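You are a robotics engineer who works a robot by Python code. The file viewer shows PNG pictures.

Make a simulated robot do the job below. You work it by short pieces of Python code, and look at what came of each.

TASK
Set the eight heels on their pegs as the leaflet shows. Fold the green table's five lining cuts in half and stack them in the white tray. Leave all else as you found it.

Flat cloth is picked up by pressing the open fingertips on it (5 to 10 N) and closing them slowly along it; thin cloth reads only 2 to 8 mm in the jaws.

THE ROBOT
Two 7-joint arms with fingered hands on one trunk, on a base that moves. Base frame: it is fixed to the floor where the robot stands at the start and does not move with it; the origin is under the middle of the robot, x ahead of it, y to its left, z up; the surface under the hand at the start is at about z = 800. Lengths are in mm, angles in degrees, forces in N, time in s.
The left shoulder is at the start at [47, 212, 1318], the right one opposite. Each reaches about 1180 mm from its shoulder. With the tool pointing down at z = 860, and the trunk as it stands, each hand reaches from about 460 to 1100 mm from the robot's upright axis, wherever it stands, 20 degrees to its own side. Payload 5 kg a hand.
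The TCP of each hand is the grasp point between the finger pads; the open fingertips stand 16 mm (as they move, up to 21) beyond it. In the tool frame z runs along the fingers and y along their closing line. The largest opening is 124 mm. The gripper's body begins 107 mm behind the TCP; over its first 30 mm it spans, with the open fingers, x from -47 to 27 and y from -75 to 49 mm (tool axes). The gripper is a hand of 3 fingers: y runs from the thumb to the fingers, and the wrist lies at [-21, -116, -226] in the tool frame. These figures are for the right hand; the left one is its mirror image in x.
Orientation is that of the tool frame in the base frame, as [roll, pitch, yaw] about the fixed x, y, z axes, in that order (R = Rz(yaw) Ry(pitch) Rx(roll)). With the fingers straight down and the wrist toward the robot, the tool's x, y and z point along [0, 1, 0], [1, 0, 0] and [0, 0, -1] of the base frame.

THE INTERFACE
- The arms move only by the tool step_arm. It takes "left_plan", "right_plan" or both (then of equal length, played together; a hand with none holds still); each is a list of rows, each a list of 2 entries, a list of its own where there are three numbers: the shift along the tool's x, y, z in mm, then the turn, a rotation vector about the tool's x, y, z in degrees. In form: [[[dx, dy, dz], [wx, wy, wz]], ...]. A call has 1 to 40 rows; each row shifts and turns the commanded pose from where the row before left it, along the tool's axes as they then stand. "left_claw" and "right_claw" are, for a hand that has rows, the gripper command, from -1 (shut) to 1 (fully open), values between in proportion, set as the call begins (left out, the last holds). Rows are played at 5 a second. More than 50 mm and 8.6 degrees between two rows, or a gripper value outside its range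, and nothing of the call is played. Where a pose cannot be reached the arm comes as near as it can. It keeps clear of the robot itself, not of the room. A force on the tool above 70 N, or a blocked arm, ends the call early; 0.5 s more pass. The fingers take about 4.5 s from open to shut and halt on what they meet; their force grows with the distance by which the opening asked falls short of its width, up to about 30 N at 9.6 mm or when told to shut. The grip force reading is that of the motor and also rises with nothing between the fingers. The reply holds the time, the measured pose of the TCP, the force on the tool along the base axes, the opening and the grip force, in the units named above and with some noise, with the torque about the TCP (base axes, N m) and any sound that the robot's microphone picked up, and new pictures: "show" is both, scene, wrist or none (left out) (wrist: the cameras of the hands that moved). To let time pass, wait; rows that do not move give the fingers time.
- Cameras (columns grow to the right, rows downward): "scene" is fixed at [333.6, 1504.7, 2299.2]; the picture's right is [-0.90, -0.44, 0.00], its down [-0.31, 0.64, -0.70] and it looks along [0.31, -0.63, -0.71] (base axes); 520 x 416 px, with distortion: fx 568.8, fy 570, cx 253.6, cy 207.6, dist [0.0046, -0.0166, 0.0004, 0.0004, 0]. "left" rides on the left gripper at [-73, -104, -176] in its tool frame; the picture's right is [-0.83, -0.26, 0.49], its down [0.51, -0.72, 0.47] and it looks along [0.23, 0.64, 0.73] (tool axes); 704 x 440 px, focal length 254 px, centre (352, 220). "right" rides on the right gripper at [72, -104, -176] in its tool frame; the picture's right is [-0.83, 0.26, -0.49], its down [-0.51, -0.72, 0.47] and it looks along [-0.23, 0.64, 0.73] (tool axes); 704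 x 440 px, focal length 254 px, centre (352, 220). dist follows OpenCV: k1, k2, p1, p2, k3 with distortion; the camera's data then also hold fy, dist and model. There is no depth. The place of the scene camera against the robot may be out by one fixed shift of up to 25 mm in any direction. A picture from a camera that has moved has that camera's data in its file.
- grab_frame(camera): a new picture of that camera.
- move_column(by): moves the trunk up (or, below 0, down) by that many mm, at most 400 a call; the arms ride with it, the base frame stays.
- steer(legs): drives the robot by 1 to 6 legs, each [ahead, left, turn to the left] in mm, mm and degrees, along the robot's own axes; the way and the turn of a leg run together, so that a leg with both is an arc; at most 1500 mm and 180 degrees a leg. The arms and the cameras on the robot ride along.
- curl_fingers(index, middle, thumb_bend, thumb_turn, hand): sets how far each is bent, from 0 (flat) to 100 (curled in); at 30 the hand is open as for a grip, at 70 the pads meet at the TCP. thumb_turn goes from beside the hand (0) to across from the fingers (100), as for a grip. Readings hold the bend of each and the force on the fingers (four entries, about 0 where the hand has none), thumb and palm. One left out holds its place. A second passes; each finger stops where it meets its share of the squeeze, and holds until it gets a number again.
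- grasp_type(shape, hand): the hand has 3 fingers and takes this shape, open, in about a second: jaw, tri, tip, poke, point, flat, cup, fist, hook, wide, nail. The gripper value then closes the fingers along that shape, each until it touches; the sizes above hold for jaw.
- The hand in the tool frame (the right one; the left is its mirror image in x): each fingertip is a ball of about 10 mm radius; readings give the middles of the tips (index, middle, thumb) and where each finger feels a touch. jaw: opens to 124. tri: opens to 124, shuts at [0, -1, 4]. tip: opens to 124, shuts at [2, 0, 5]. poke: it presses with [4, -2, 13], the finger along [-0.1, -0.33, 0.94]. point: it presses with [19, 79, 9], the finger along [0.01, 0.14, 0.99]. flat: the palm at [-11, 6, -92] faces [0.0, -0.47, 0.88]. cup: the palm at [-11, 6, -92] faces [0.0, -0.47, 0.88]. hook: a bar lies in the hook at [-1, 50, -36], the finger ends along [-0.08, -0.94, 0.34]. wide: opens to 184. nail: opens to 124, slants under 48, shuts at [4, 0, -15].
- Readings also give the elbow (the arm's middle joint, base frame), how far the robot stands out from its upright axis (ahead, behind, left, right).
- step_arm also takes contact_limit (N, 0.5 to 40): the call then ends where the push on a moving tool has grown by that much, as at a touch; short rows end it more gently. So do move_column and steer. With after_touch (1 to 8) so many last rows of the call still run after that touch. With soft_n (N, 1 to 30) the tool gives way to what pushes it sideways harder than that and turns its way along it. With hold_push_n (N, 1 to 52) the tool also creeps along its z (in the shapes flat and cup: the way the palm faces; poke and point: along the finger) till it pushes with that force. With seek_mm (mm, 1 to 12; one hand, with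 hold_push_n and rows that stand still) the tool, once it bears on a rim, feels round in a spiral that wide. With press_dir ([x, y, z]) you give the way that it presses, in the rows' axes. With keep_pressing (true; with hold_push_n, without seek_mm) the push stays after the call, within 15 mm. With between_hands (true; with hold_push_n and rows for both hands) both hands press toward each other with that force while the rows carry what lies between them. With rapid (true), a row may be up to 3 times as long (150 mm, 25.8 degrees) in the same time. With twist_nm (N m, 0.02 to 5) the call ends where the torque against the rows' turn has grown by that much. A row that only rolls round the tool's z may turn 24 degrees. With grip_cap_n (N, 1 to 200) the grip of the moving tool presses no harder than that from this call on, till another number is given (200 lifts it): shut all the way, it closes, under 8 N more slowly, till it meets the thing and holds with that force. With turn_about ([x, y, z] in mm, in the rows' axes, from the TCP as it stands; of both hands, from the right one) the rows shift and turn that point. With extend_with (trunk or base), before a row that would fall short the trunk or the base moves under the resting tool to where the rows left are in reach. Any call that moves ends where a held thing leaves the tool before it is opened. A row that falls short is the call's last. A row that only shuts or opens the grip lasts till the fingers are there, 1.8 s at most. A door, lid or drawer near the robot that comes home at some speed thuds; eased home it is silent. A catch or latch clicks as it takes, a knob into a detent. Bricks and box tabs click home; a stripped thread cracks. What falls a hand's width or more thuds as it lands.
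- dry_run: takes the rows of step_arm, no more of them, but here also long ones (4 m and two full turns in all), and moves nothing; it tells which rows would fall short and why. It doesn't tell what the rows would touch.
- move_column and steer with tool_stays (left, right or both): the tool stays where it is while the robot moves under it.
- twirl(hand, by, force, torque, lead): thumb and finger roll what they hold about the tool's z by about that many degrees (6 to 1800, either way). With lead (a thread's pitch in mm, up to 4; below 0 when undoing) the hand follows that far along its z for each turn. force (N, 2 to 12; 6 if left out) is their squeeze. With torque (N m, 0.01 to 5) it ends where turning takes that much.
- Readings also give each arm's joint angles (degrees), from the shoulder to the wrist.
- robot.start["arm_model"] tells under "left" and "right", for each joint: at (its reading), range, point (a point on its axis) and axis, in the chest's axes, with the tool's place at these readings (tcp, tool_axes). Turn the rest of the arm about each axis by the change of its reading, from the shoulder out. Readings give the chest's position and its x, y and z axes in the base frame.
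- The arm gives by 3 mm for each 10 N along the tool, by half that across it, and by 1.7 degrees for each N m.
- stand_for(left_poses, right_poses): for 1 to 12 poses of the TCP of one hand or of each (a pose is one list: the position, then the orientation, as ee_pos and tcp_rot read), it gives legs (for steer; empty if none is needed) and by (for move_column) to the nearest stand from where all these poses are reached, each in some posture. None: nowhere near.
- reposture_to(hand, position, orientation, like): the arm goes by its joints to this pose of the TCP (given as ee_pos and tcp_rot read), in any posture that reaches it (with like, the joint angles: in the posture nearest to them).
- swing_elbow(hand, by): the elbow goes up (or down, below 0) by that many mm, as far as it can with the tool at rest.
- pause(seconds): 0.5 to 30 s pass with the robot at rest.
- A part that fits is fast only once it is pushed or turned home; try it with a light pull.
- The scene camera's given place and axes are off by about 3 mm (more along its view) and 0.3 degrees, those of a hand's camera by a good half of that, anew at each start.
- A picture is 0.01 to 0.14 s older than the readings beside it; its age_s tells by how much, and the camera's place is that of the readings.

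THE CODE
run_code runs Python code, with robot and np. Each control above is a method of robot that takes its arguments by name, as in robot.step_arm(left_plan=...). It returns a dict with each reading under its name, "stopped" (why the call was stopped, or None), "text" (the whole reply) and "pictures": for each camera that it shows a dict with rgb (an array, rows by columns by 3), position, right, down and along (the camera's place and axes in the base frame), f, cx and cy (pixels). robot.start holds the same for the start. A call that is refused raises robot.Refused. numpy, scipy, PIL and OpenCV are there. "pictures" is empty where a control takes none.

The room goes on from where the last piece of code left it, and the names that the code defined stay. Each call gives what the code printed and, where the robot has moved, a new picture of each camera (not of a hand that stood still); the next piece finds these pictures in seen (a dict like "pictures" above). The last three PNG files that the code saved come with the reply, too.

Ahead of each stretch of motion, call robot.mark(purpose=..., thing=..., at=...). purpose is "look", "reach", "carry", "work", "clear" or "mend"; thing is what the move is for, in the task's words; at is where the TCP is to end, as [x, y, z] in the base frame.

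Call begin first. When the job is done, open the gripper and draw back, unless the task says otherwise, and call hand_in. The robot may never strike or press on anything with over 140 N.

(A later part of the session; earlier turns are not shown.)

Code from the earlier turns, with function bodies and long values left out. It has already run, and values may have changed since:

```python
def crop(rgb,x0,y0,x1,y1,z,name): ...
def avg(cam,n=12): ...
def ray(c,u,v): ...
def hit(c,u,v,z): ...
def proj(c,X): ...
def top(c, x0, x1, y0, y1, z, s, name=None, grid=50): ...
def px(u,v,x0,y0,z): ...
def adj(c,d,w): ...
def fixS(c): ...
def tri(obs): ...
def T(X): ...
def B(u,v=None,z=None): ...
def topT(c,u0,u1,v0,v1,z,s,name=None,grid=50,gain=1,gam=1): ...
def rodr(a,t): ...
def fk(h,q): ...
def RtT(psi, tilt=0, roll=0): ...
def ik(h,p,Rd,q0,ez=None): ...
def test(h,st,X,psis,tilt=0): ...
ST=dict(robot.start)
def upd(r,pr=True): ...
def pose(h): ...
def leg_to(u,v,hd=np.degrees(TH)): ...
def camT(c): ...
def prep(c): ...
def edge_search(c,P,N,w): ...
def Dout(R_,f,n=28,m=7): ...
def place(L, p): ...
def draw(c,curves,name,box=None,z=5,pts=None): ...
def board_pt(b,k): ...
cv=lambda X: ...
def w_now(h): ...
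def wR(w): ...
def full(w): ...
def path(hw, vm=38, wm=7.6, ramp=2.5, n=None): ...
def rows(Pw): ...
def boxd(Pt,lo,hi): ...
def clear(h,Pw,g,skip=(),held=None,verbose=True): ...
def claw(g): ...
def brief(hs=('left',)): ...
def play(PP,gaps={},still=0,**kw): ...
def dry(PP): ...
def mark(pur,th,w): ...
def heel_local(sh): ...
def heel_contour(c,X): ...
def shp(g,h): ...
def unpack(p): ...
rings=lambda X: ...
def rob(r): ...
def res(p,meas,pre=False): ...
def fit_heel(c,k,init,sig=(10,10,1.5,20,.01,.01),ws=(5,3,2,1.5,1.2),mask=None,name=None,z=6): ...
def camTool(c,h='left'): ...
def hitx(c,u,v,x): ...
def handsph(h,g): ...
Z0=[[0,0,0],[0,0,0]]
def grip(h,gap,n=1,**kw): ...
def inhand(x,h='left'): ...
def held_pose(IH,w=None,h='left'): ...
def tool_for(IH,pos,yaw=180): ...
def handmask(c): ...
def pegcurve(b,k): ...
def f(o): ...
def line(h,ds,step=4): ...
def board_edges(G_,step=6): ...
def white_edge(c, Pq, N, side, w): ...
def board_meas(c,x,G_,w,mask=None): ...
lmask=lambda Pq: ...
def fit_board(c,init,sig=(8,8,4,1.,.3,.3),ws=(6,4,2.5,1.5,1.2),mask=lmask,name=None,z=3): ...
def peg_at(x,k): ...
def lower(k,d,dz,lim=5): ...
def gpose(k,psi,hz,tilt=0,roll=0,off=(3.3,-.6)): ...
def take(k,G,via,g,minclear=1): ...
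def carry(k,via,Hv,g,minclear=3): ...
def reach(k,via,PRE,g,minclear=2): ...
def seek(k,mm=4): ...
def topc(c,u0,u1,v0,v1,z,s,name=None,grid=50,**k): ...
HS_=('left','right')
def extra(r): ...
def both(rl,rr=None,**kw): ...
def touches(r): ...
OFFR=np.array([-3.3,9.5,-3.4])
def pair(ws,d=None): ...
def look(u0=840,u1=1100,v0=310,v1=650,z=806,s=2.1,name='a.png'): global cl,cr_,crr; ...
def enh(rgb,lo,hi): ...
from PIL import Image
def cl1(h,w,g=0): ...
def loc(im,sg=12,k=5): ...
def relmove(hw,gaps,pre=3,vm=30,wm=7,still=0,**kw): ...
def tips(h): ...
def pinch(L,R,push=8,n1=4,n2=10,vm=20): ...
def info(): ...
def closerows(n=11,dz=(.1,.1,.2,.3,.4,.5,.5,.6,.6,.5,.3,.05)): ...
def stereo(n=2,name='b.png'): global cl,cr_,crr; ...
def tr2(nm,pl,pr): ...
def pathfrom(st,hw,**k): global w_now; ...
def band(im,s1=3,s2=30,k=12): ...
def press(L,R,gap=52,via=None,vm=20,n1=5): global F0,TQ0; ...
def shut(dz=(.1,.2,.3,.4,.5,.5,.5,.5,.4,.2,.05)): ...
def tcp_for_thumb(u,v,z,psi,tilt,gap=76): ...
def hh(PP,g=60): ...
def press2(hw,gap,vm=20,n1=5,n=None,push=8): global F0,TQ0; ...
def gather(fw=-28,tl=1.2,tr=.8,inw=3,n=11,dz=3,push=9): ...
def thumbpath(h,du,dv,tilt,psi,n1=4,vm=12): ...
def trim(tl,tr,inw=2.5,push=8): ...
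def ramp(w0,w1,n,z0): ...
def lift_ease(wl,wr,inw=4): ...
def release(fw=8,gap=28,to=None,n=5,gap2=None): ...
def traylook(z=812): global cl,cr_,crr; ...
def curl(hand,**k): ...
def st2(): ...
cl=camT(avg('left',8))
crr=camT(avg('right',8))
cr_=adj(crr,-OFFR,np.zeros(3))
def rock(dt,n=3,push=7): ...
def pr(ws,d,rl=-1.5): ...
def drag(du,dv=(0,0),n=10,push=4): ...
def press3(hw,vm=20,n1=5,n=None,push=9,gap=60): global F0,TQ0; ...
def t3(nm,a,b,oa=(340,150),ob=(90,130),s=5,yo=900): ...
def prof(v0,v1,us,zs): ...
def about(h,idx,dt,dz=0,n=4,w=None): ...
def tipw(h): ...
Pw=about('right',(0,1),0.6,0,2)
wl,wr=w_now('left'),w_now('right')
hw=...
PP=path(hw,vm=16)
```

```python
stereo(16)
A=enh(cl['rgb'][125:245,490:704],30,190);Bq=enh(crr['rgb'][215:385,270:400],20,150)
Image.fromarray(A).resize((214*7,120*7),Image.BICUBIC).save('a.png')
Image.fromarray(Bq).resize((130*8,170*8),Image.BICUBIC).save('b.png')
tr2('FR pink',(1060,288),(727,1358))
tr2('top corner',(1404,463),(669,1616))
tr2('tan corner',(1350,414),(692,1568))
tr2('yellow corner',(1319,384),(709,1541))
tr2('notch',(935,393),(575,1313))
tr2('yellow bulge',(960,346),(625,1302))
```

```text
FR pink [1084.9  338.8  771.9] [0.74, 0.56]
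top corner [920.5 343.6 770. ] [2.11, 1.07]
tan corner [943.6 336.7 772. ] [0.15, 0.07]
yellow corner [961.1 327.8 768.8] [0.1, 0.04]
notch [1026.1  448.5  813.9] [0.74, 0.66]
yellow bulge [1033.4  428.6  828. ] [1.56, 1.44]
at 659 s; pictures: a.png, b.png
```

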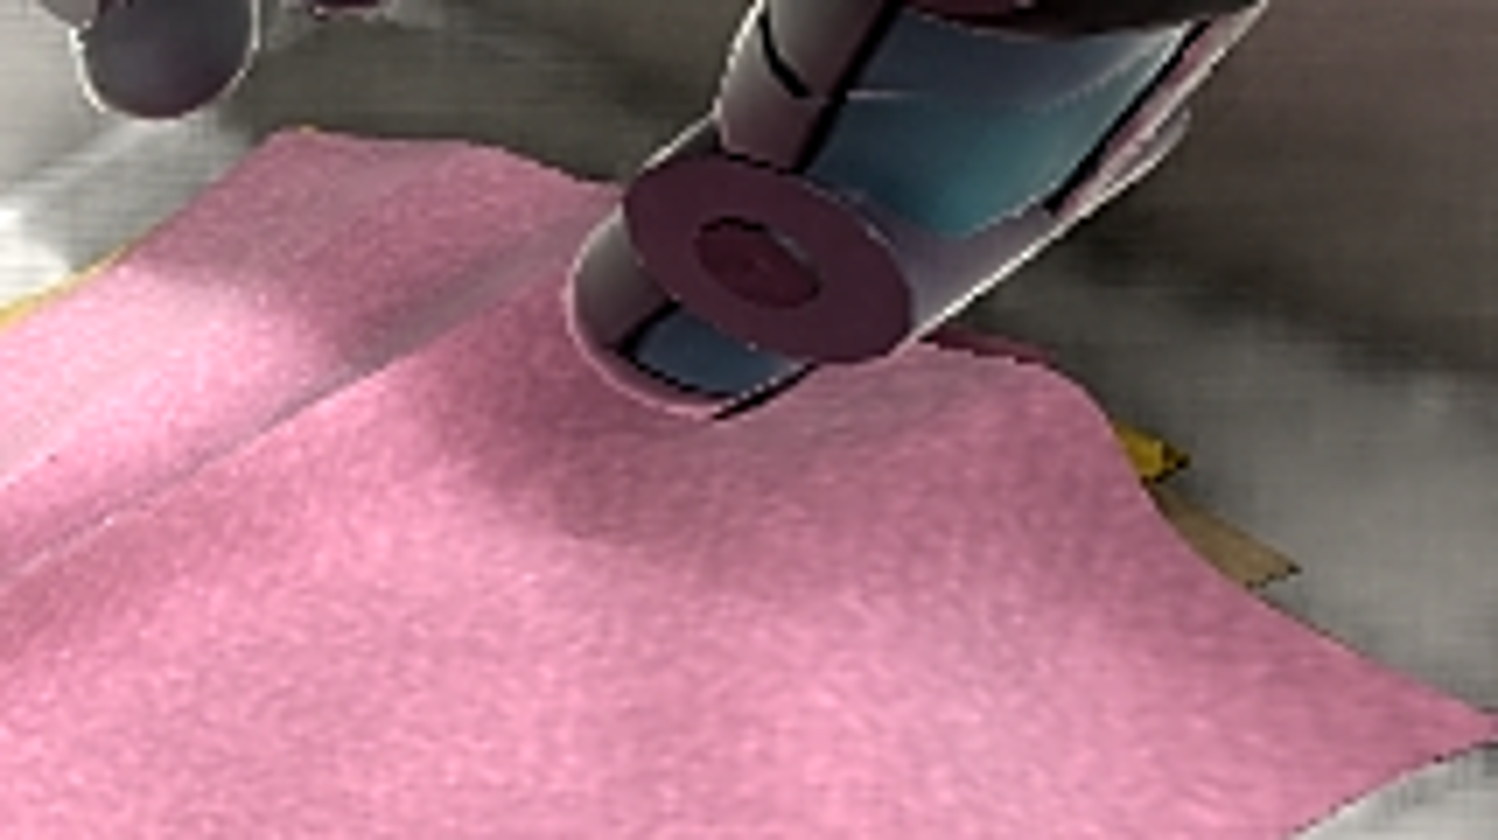

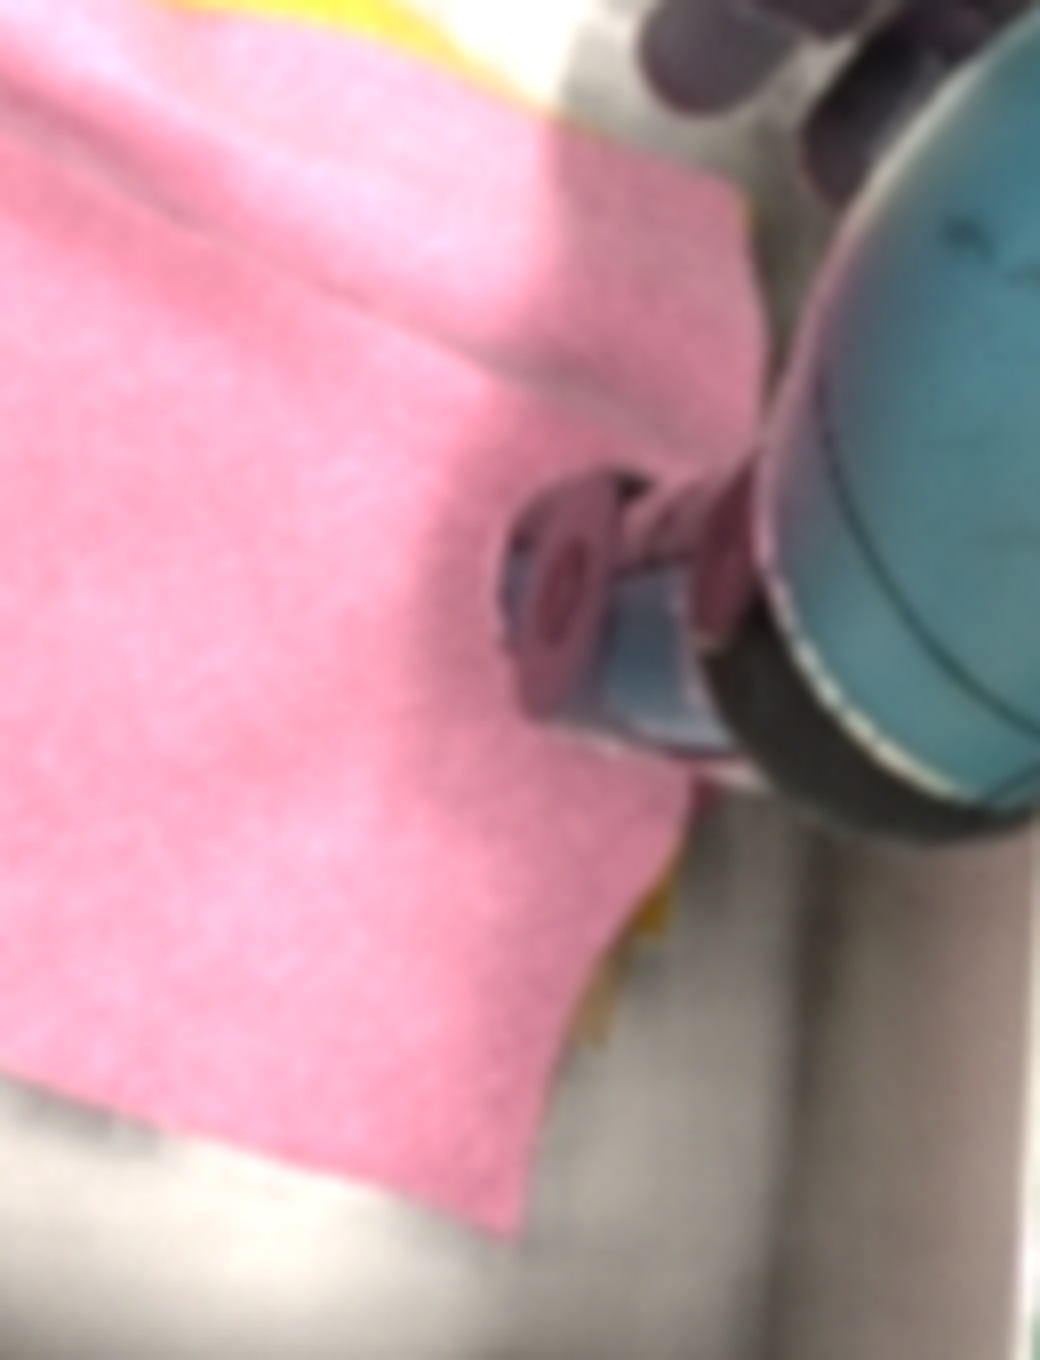

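```python
def calib(pairs,z):
    global cr_
    from scipy.optimize import least_squares
    def f(d):
        c=adj(crr,-OFFR+np.r_[d,0],np.zeros(3));o=[]
        for (pl,pr_),zz in zip(pairs,z):
            def hit(c,p):
                dd=np.array(c['along'])+np.array(c['right'])*(p[0]-c['cx'])/c['f']+np.array(c['down'])*(p[1]-c['cy'])/c['f'];P=np.array(c['position']);return (P+dd*(zz-P[2])/dd[2])[:2]
            o+=list(hit(cl,(pl[0]/2-.25,pl[1]/2-.25))-hit(c,(pr_[0]/2-.25,(pr_[1]-880)/2-.25)))
        return o
    s=least_squares(f,[0,0]);cr_=adj(crr,-OFFR+np.r_[s.x,0],np.zeros(3));print('offset',s.x.round(1),np.round(s.fun,1))
calib([((1350,414),(689,1570)),((1319,383),(705,1543)),((1408,463),(669,1619))],[806,808,806])
tr2('FR pink',(1060,288),(726,1357))
tr2('notch',(935,393),(575,1313))
tr2('yellow bulge',(960,346),(625,1302))
A=enh(cl['rgb'][170:290,325:500],20,170);Bq=enh(crr['rgb'][105:225,85:310],20,150)
Image.fromarray(np.vstack([np.pad(A,((0,0),(0,50),(0,0))),Bq])).resize((225*7,240*7),Image.BICUBIC).save('b.png')
```

```text
offset [-1.4  7.3] [-0.2 -0.7 -0.2 -0.5  0.4  1.2]
FR pink [1053.1  362.6  804.6] [0.41, 0.34]
notch [1003.4  457.   839.2] [0.25, 0.26]
yellow bulge [1009.5  439.6  851.8] [2.57, 2.36]
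at 659 s; pictures: b.png
```

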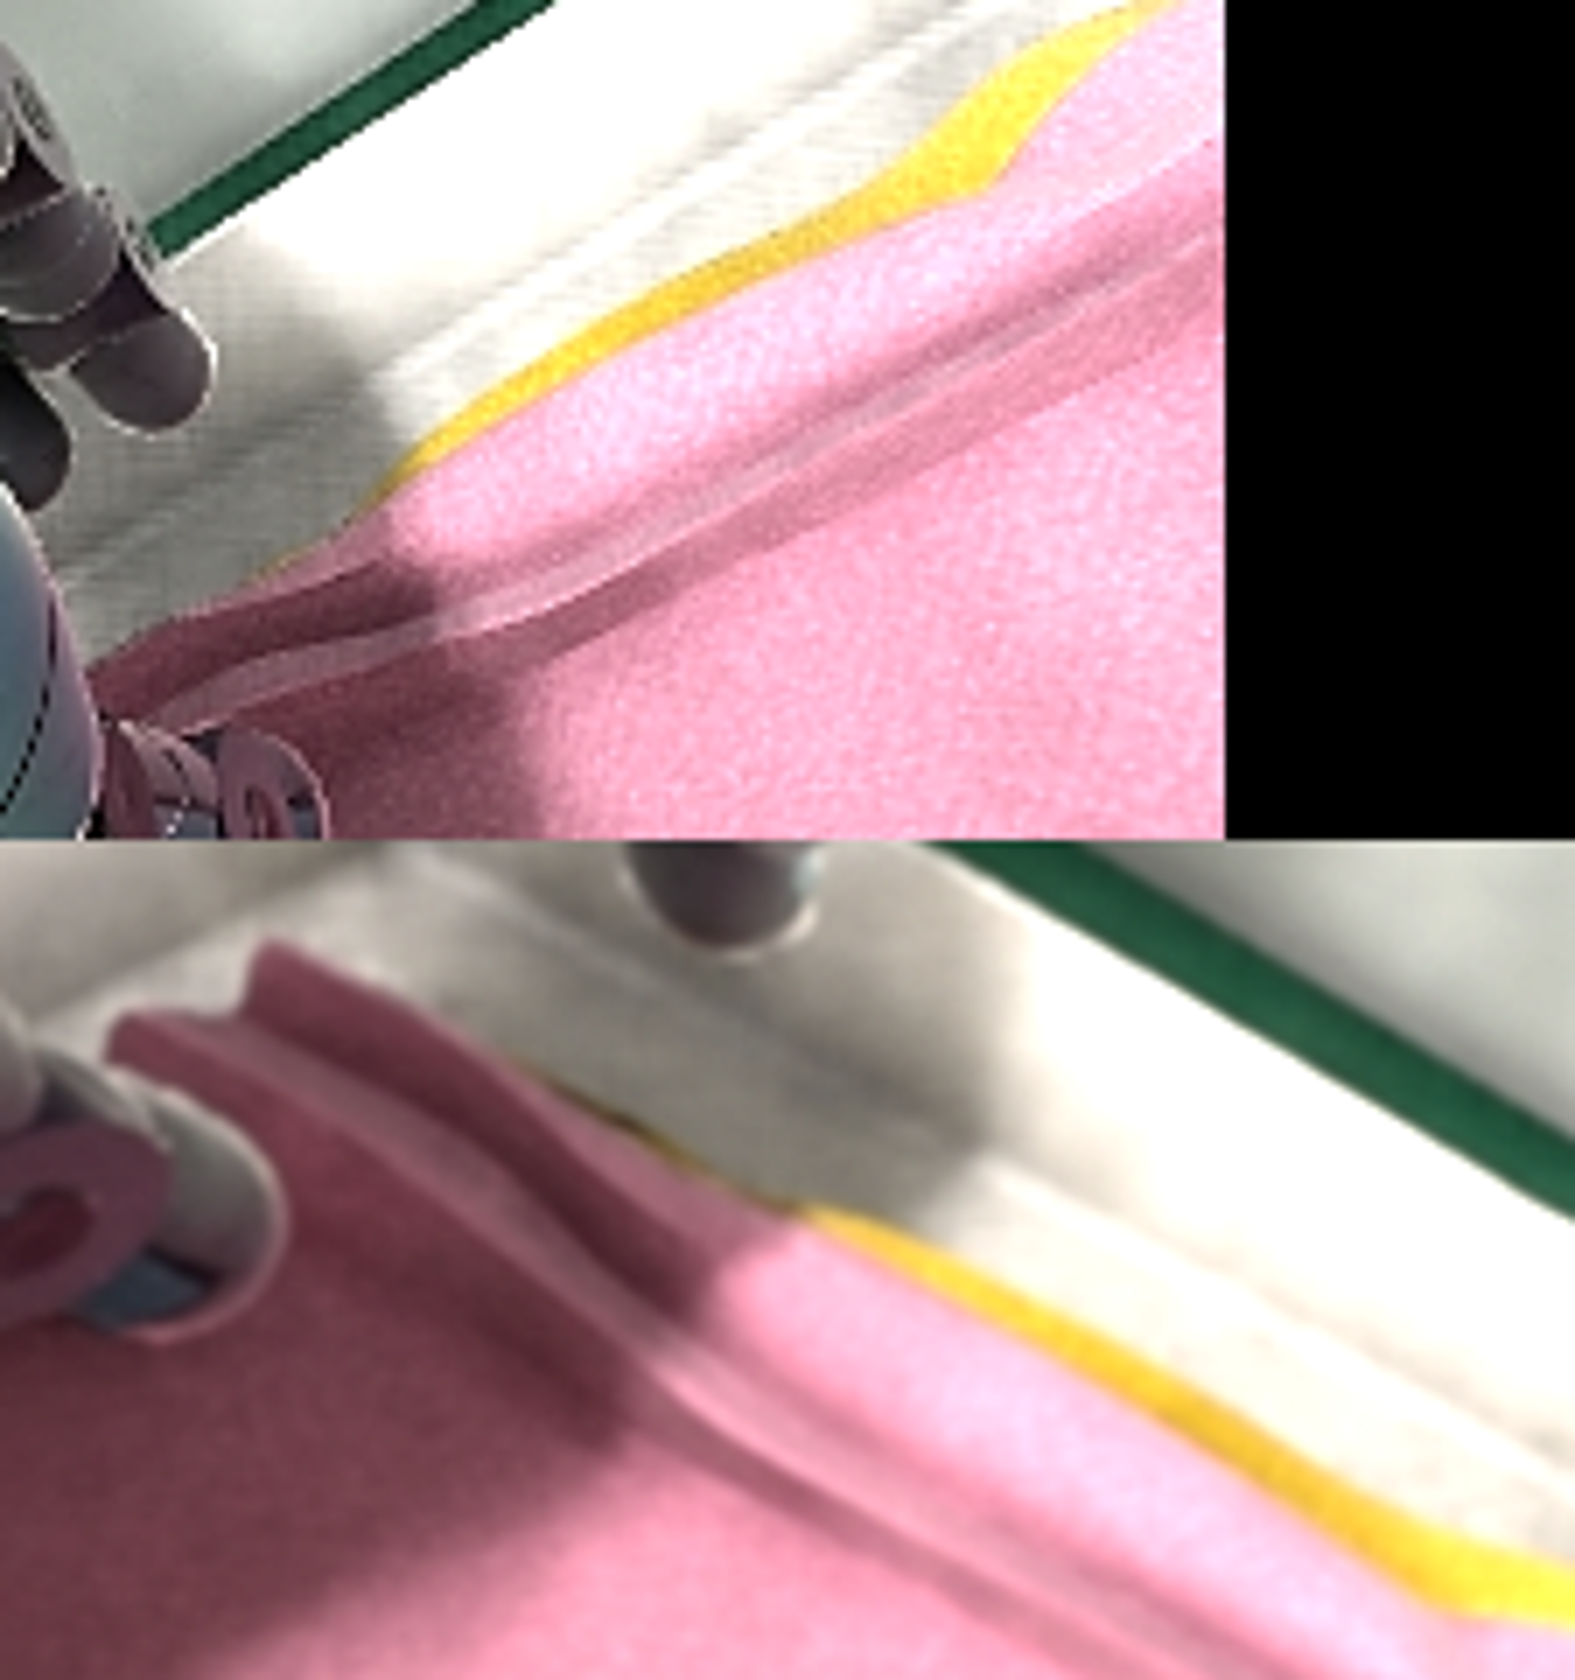

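```python
hw={'right':[[955,412,872,35,2,0],[920,429,856,80,0,0]]}
PP=path(hw,vm=16,wm=7.5)
clear('right',PP['right'],76);print(hh({'left':np.array([w_now('left')]*len(PP['right'])),'right':PP['right']},76))
dry(PP)
P2=pathfrom({'right':PP['right'][-1]},{'right':[[920,429,817,80,0,0]]});clear('right',P2['right'],76)
print(hh({'left':np.array([w_now('left')]*len(P2['right'])),'right':P2['right']},76))
P3=pathfrom({'right':P2['right'][-1]},{'right':[[935,420,875,80,0,0],[985,410,885,80,0,0],[968,405,832,80,0,0]]});clear('right',P3['right'],30)
print(hh({'left':np.array([w_now('left')]*len(P3['right'])),'right':P3['right']},76))
```

```text
right 14 rows; ik err 0.0; q [ 85.   0. -76.  49.  86. -55. -41.] hand-tray 28@0; hand-table 32@0;
(np.float64(24.4), 0, (np.int64(36), np.int64(36)), 40)
every row is in reach
right fingertips at the last pose, as now bent (base frame): [[1014.0, 241.0, 852.0], [1035.0, 232.0, 852.0], [991.0, 176.0, 854.0]]
right 4 rows; ik err 0.2; q [ 78.  -4. -62.  45.  74. -59. -46.] hand-table 1@4; hand-tray 23@3;
(np.float64(68.9), 3, (np.int64(23), np.int64(4)), 40)
right 8 rows; ik err 0.1; q [ 82.  -8. -58.  31.  78. -60. -57.] hand-table 1@0; hand-tray 18@8;
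(np.float64(69.3), 0, (np.int64(23), np.int64(4)), 40)
at 659 s; pictures: scene
```

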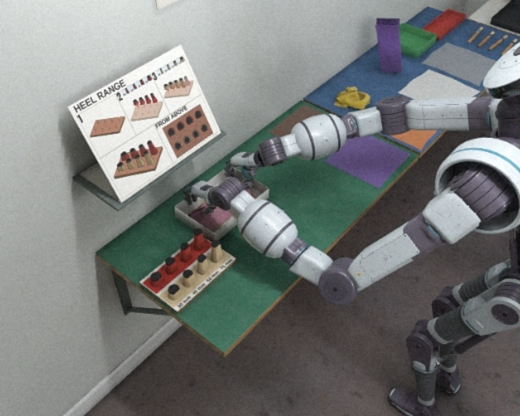

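```python
robot.mark(purpose='mend',thing='pink lining cut',at=B(np.array([920,429,817.])).round(1).tolist())
play(PP)
r=upd(robot.grasp_type(shape='tip',hand='right'));info();print(ST['right_bend'])
stereo(3)
```

```text
t 661.9 right [920.3 429.5 856.6  80.2   0.2   0. ] F [-0.7 -0.2  0.2] gap 54.2 grip 0.1 ff [0.0, 0.0, 0.1, 0.0, 0.0, 0.1] q [ 86.   0. -77.  49.  89. -54. -42.] el [ 602.   10. 1142.]
["right joints allow a turn about the tool's z of: [120.0, -20.0]"]
left tips [[-9.2, 55.9, 5.1], [16.1, 56.0, 5.2], [-1.0, -12.8, 3.9]] torque [0.01 0.02 0.01]
right tips [[0.4, 69.9, 2.3], [-12.7, -4.1, -50.5], [0.2, -71.1, 2.8]] torque [ 0.04 -0.13 -0.05]
[32.0, 90.0, 33.0, 98.0]
at 663 s; pictures: scene, right, b.png
```

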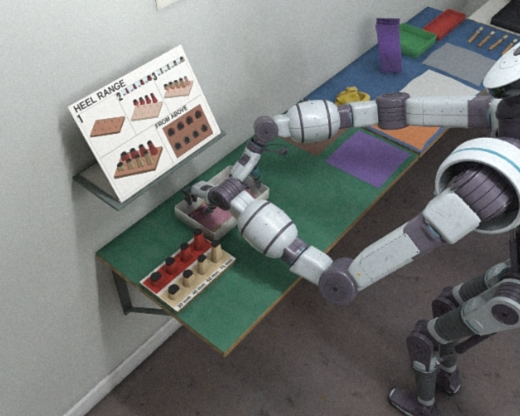

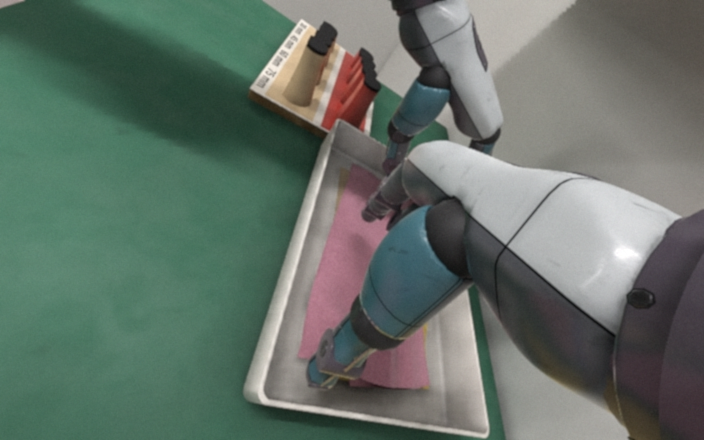

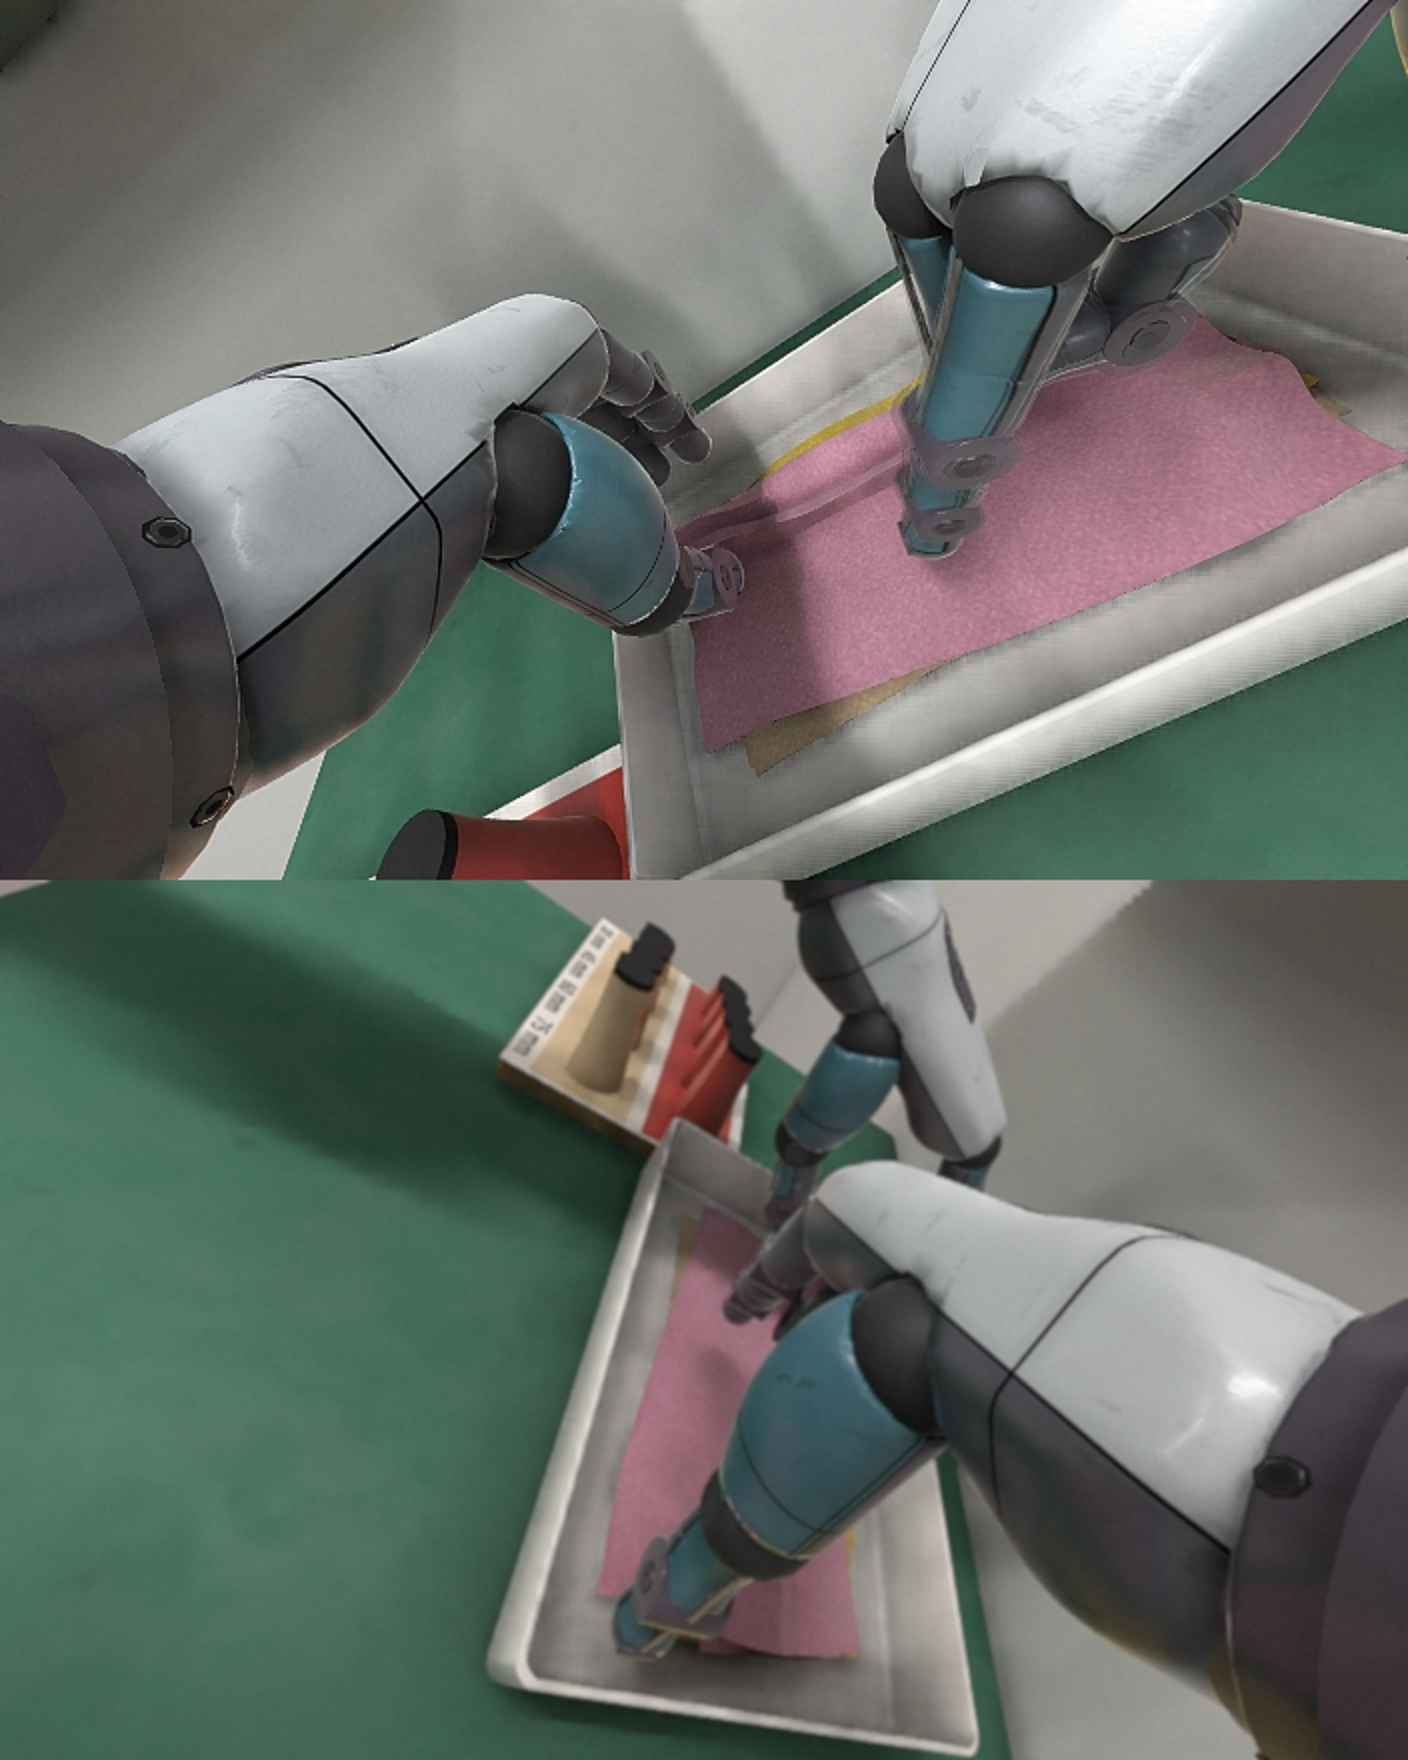

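```python
c=camT(avg('right',10))
A=topc(c,870,1070,330,520,803,6,grid=10)
Image.fromarray(enh(A,20,190)).save('a.png')
print(w_now('right'))
```

```text
[920.30983355 429.46415482 856.8         80.1          0.2          0.1       ]
at 663 s; pictures: a.png
```

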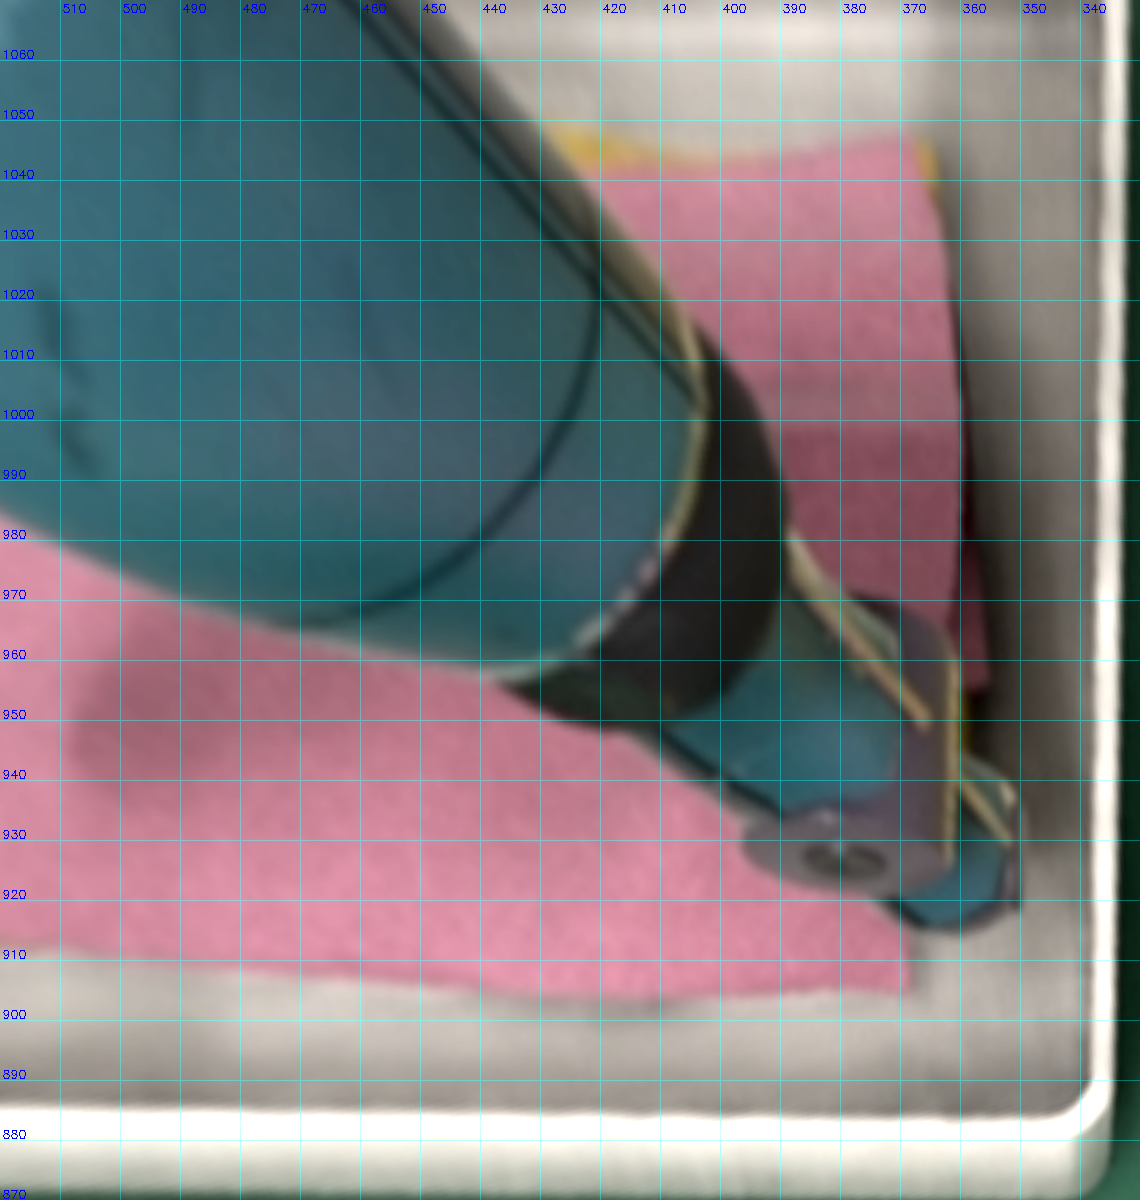

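```python
print(w_now('left'),w_now('right'))
```

```text
[979.83847884 573.18353552 856.9         -4.1         10.9         -0.9       ] [920.30983355 429.46415482 856.8         80.1          0.2          0.1       ]
at 663 s; pictures: none, as the robot has not moved
```

```python
stereo(4,'b.png')
traylook(810)
print(ST['right_fingertips'],ST['left_fingertips'])
```

```text
[[0.4, 69.9, 2.3], [-12.7, -4.1, -50.5], [0.2, -71.1, 2.8]] [[-9.2, 55.9, 5.1], [16.1, 56.0, 5.2], [-1.0, -12.8, 3.9]]
at 663 s; pictures: b.png, a.png
```

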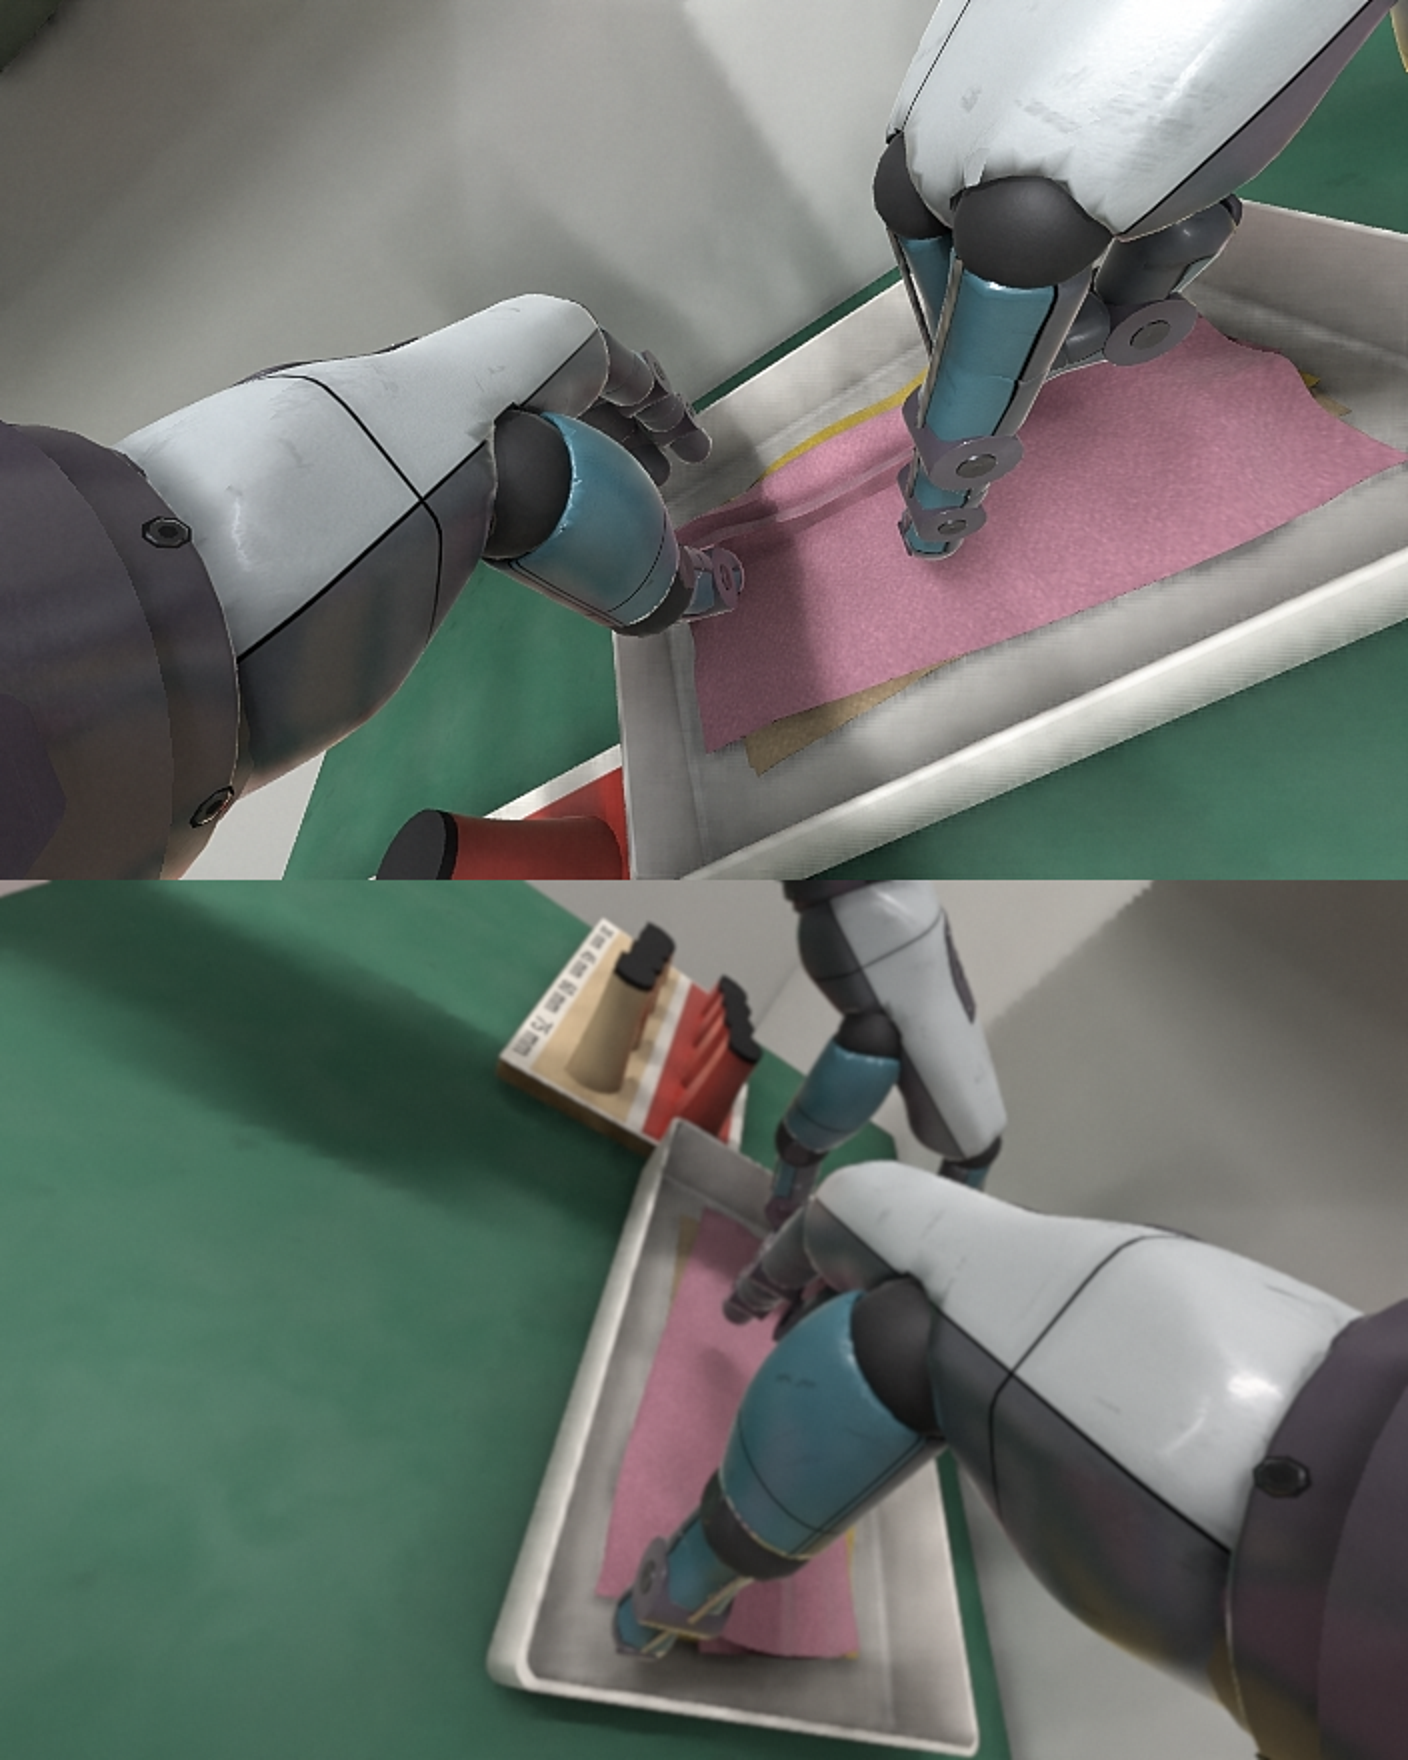

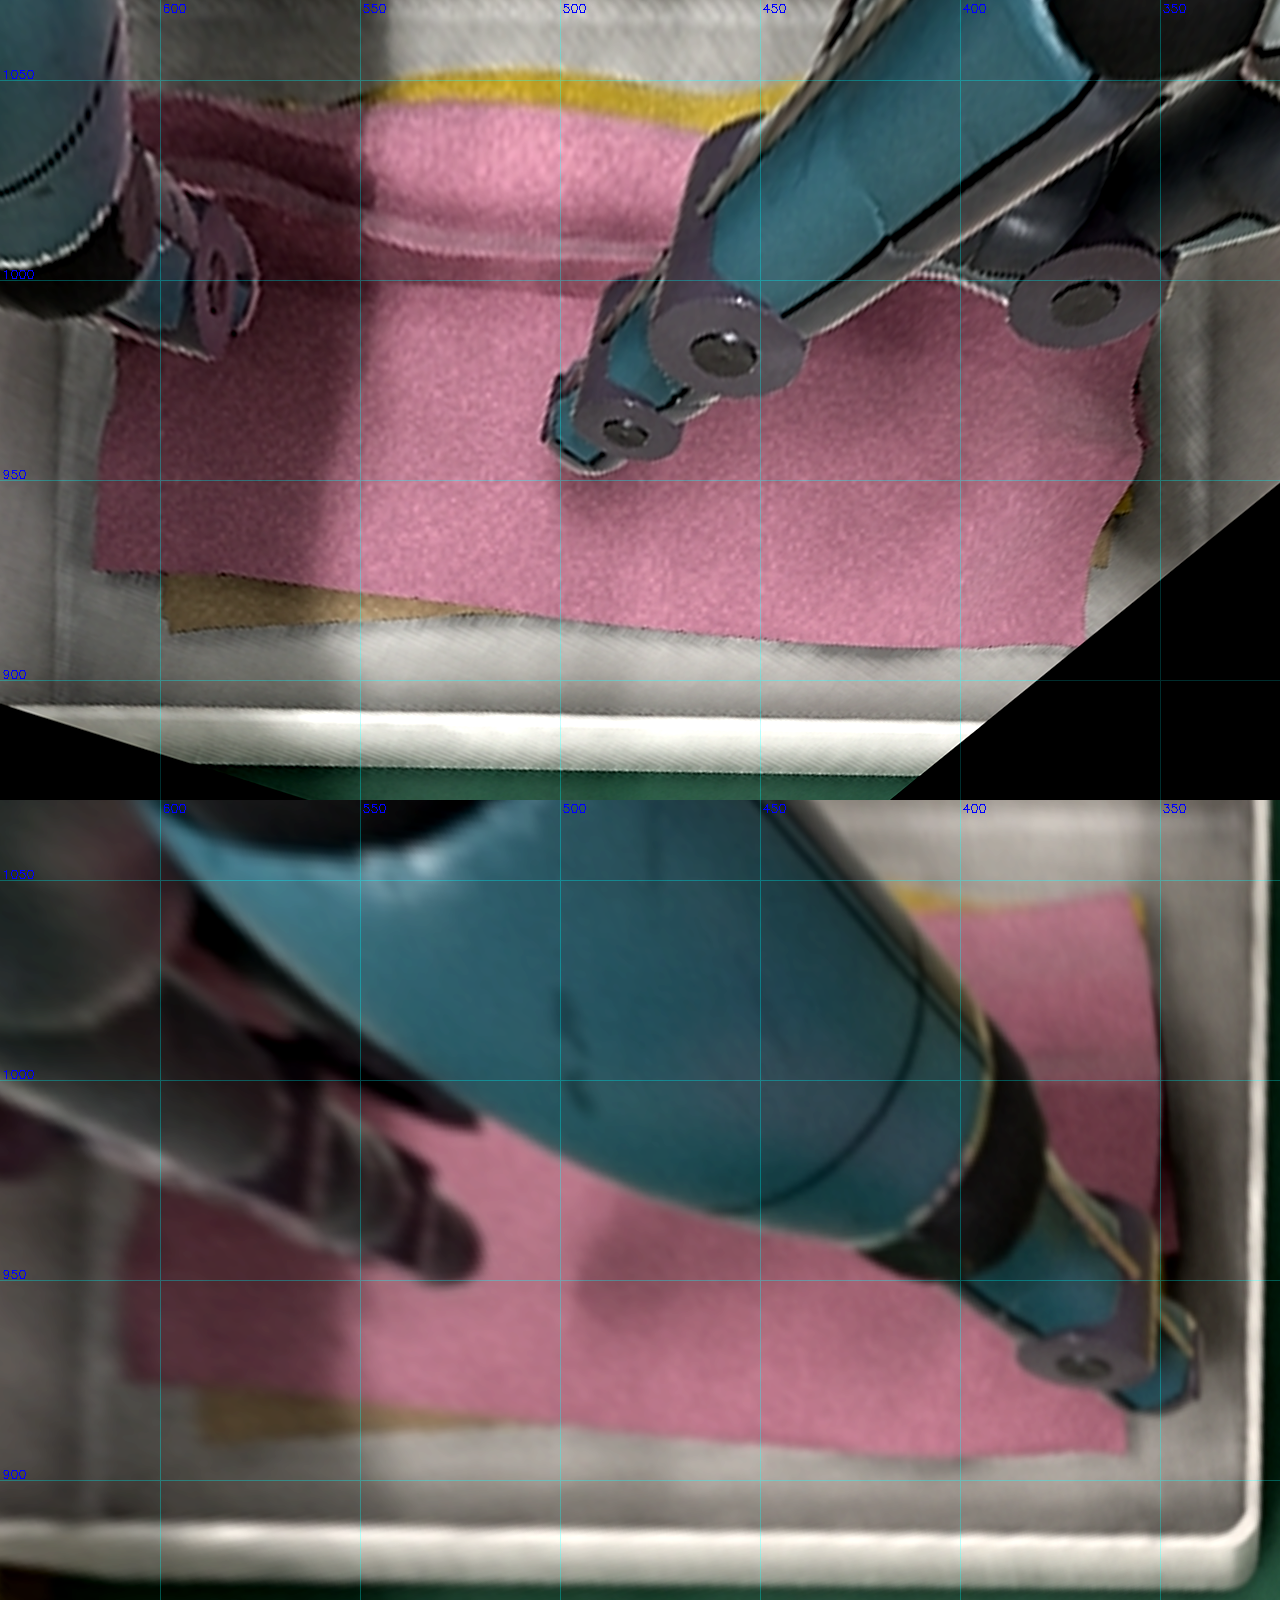

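```python
robot.mark(purpose='mend',thing='pink lining cut, top corner',at=B(913,428,824).tolist())
r=curl('right',index=68,thumb_bend=45)
print(ST['right_fingertips'],ST['right_bend'])
```

```text
[[8.5, 15.2, 6.8], [-12.3, -4.3, -57.3], [4.6, -50.0, 3.9]] [65.0, 93.0, 46.0, 98.0]
at 665 s; pictures: scene, right
```

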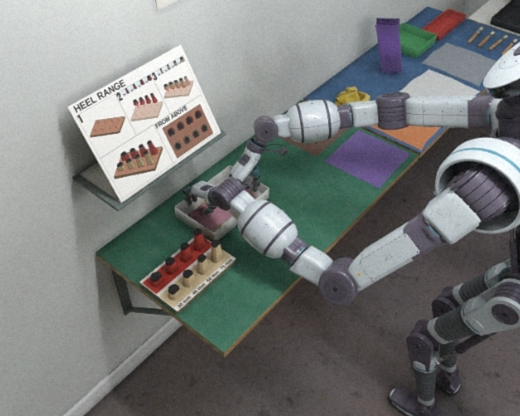

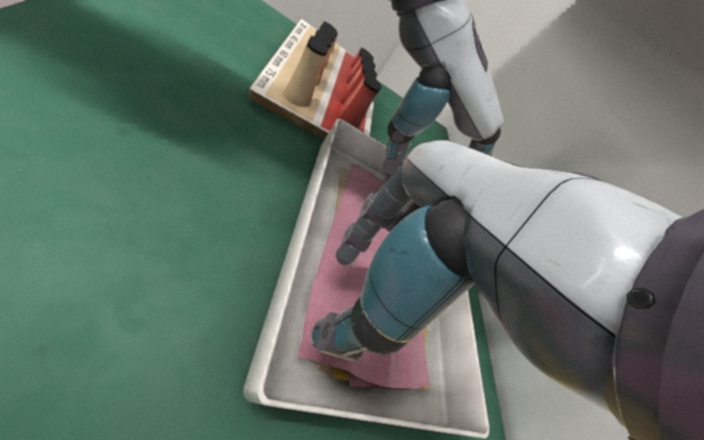

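```python
tp=np.array(ST['right_fingertips'])
for tl in (-2,0,2,3):
    w=np.array([919,428.5,824,86.5,tl,0]);print(tl,[(w[:3]+wR(w)@t).round(1) for t in tp])
w=np.array([919,428.5,823,86.5,2.0,0])
PP=path({'right':[w]},vm=15,wm=3);dry(PP);clear('right',PP['right'],40)
PP['left']=np.array([w_now('left')]*len(PP['right']));print(hh(PP,40));del PP['left']
play(PP,still=1);print(tipw('right'),ST['right_fingertips'])
stereo(3,'b.png')
Image.fromarray(np.hstack([topc(cl,880,1000,340,480,803,5),topc(crr,880,1000,340,480,800,5)])).save('a.png')
```

```text
-2 [array([911.4, 443.9, 816.7]), array([931.1, 425.5, 881.4]), array([911.3, 378.8, 821.8])]
0 [array([911.4, 444.2, 817.2]), array([931. , 423.5, 881.3]), array([911.4, 378.9, 820.1])]
2 [array([911.5, 444.4, 817.7]), array([930.9, 421.5, 881.1]), array([911.4, 379. , 818.4])]
3 [array([911.5, 444.5, 818. ]), array([930.8, 420.5, 881. ]), array([911.4, 379.1, 817.5])]
every row is in reach
right fingertips at the last pose, as now bent (base frame): [[993.0, 203.0, 818.0], [1006.0, 177.0, 880.0], [977.0, 140.0, 817.0]]
right 5 rows; ik err 0.0; q [ 83.  -2. -75.  42.  93. -56. -56.] hand-table 6@5; hand-tray 29@5;
(np.float64(79.8), 0, (np.int64(26), np.int64(4)), 40)
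t 666.3 right [918.6 428.2 823.1  86.5   1.8  -0.2] F [-0.4 -0.3  0.1] gap 48.1 grip 0.1 ff [0.0, 0.0, 0.0, 0.0, 0.1, 0.0] q [ 84.  -2. -77.  43.  95. -55. -55.] el [ 596.   28. 1130.]
["right joints allow a turn about the tool's z of: [120.0, -20.0]"]
[[914.4, 431.8, 821.6], [933.6, 411.9, 883.7], [914.3, 369.2, 821.0]] [[8.3, 12.5, 5.3], [-12.3, -4.3, -57.3], [4.6, -50.0, 3.9]]
at 666 s; pictures: scene, right, b.png, a.png
```

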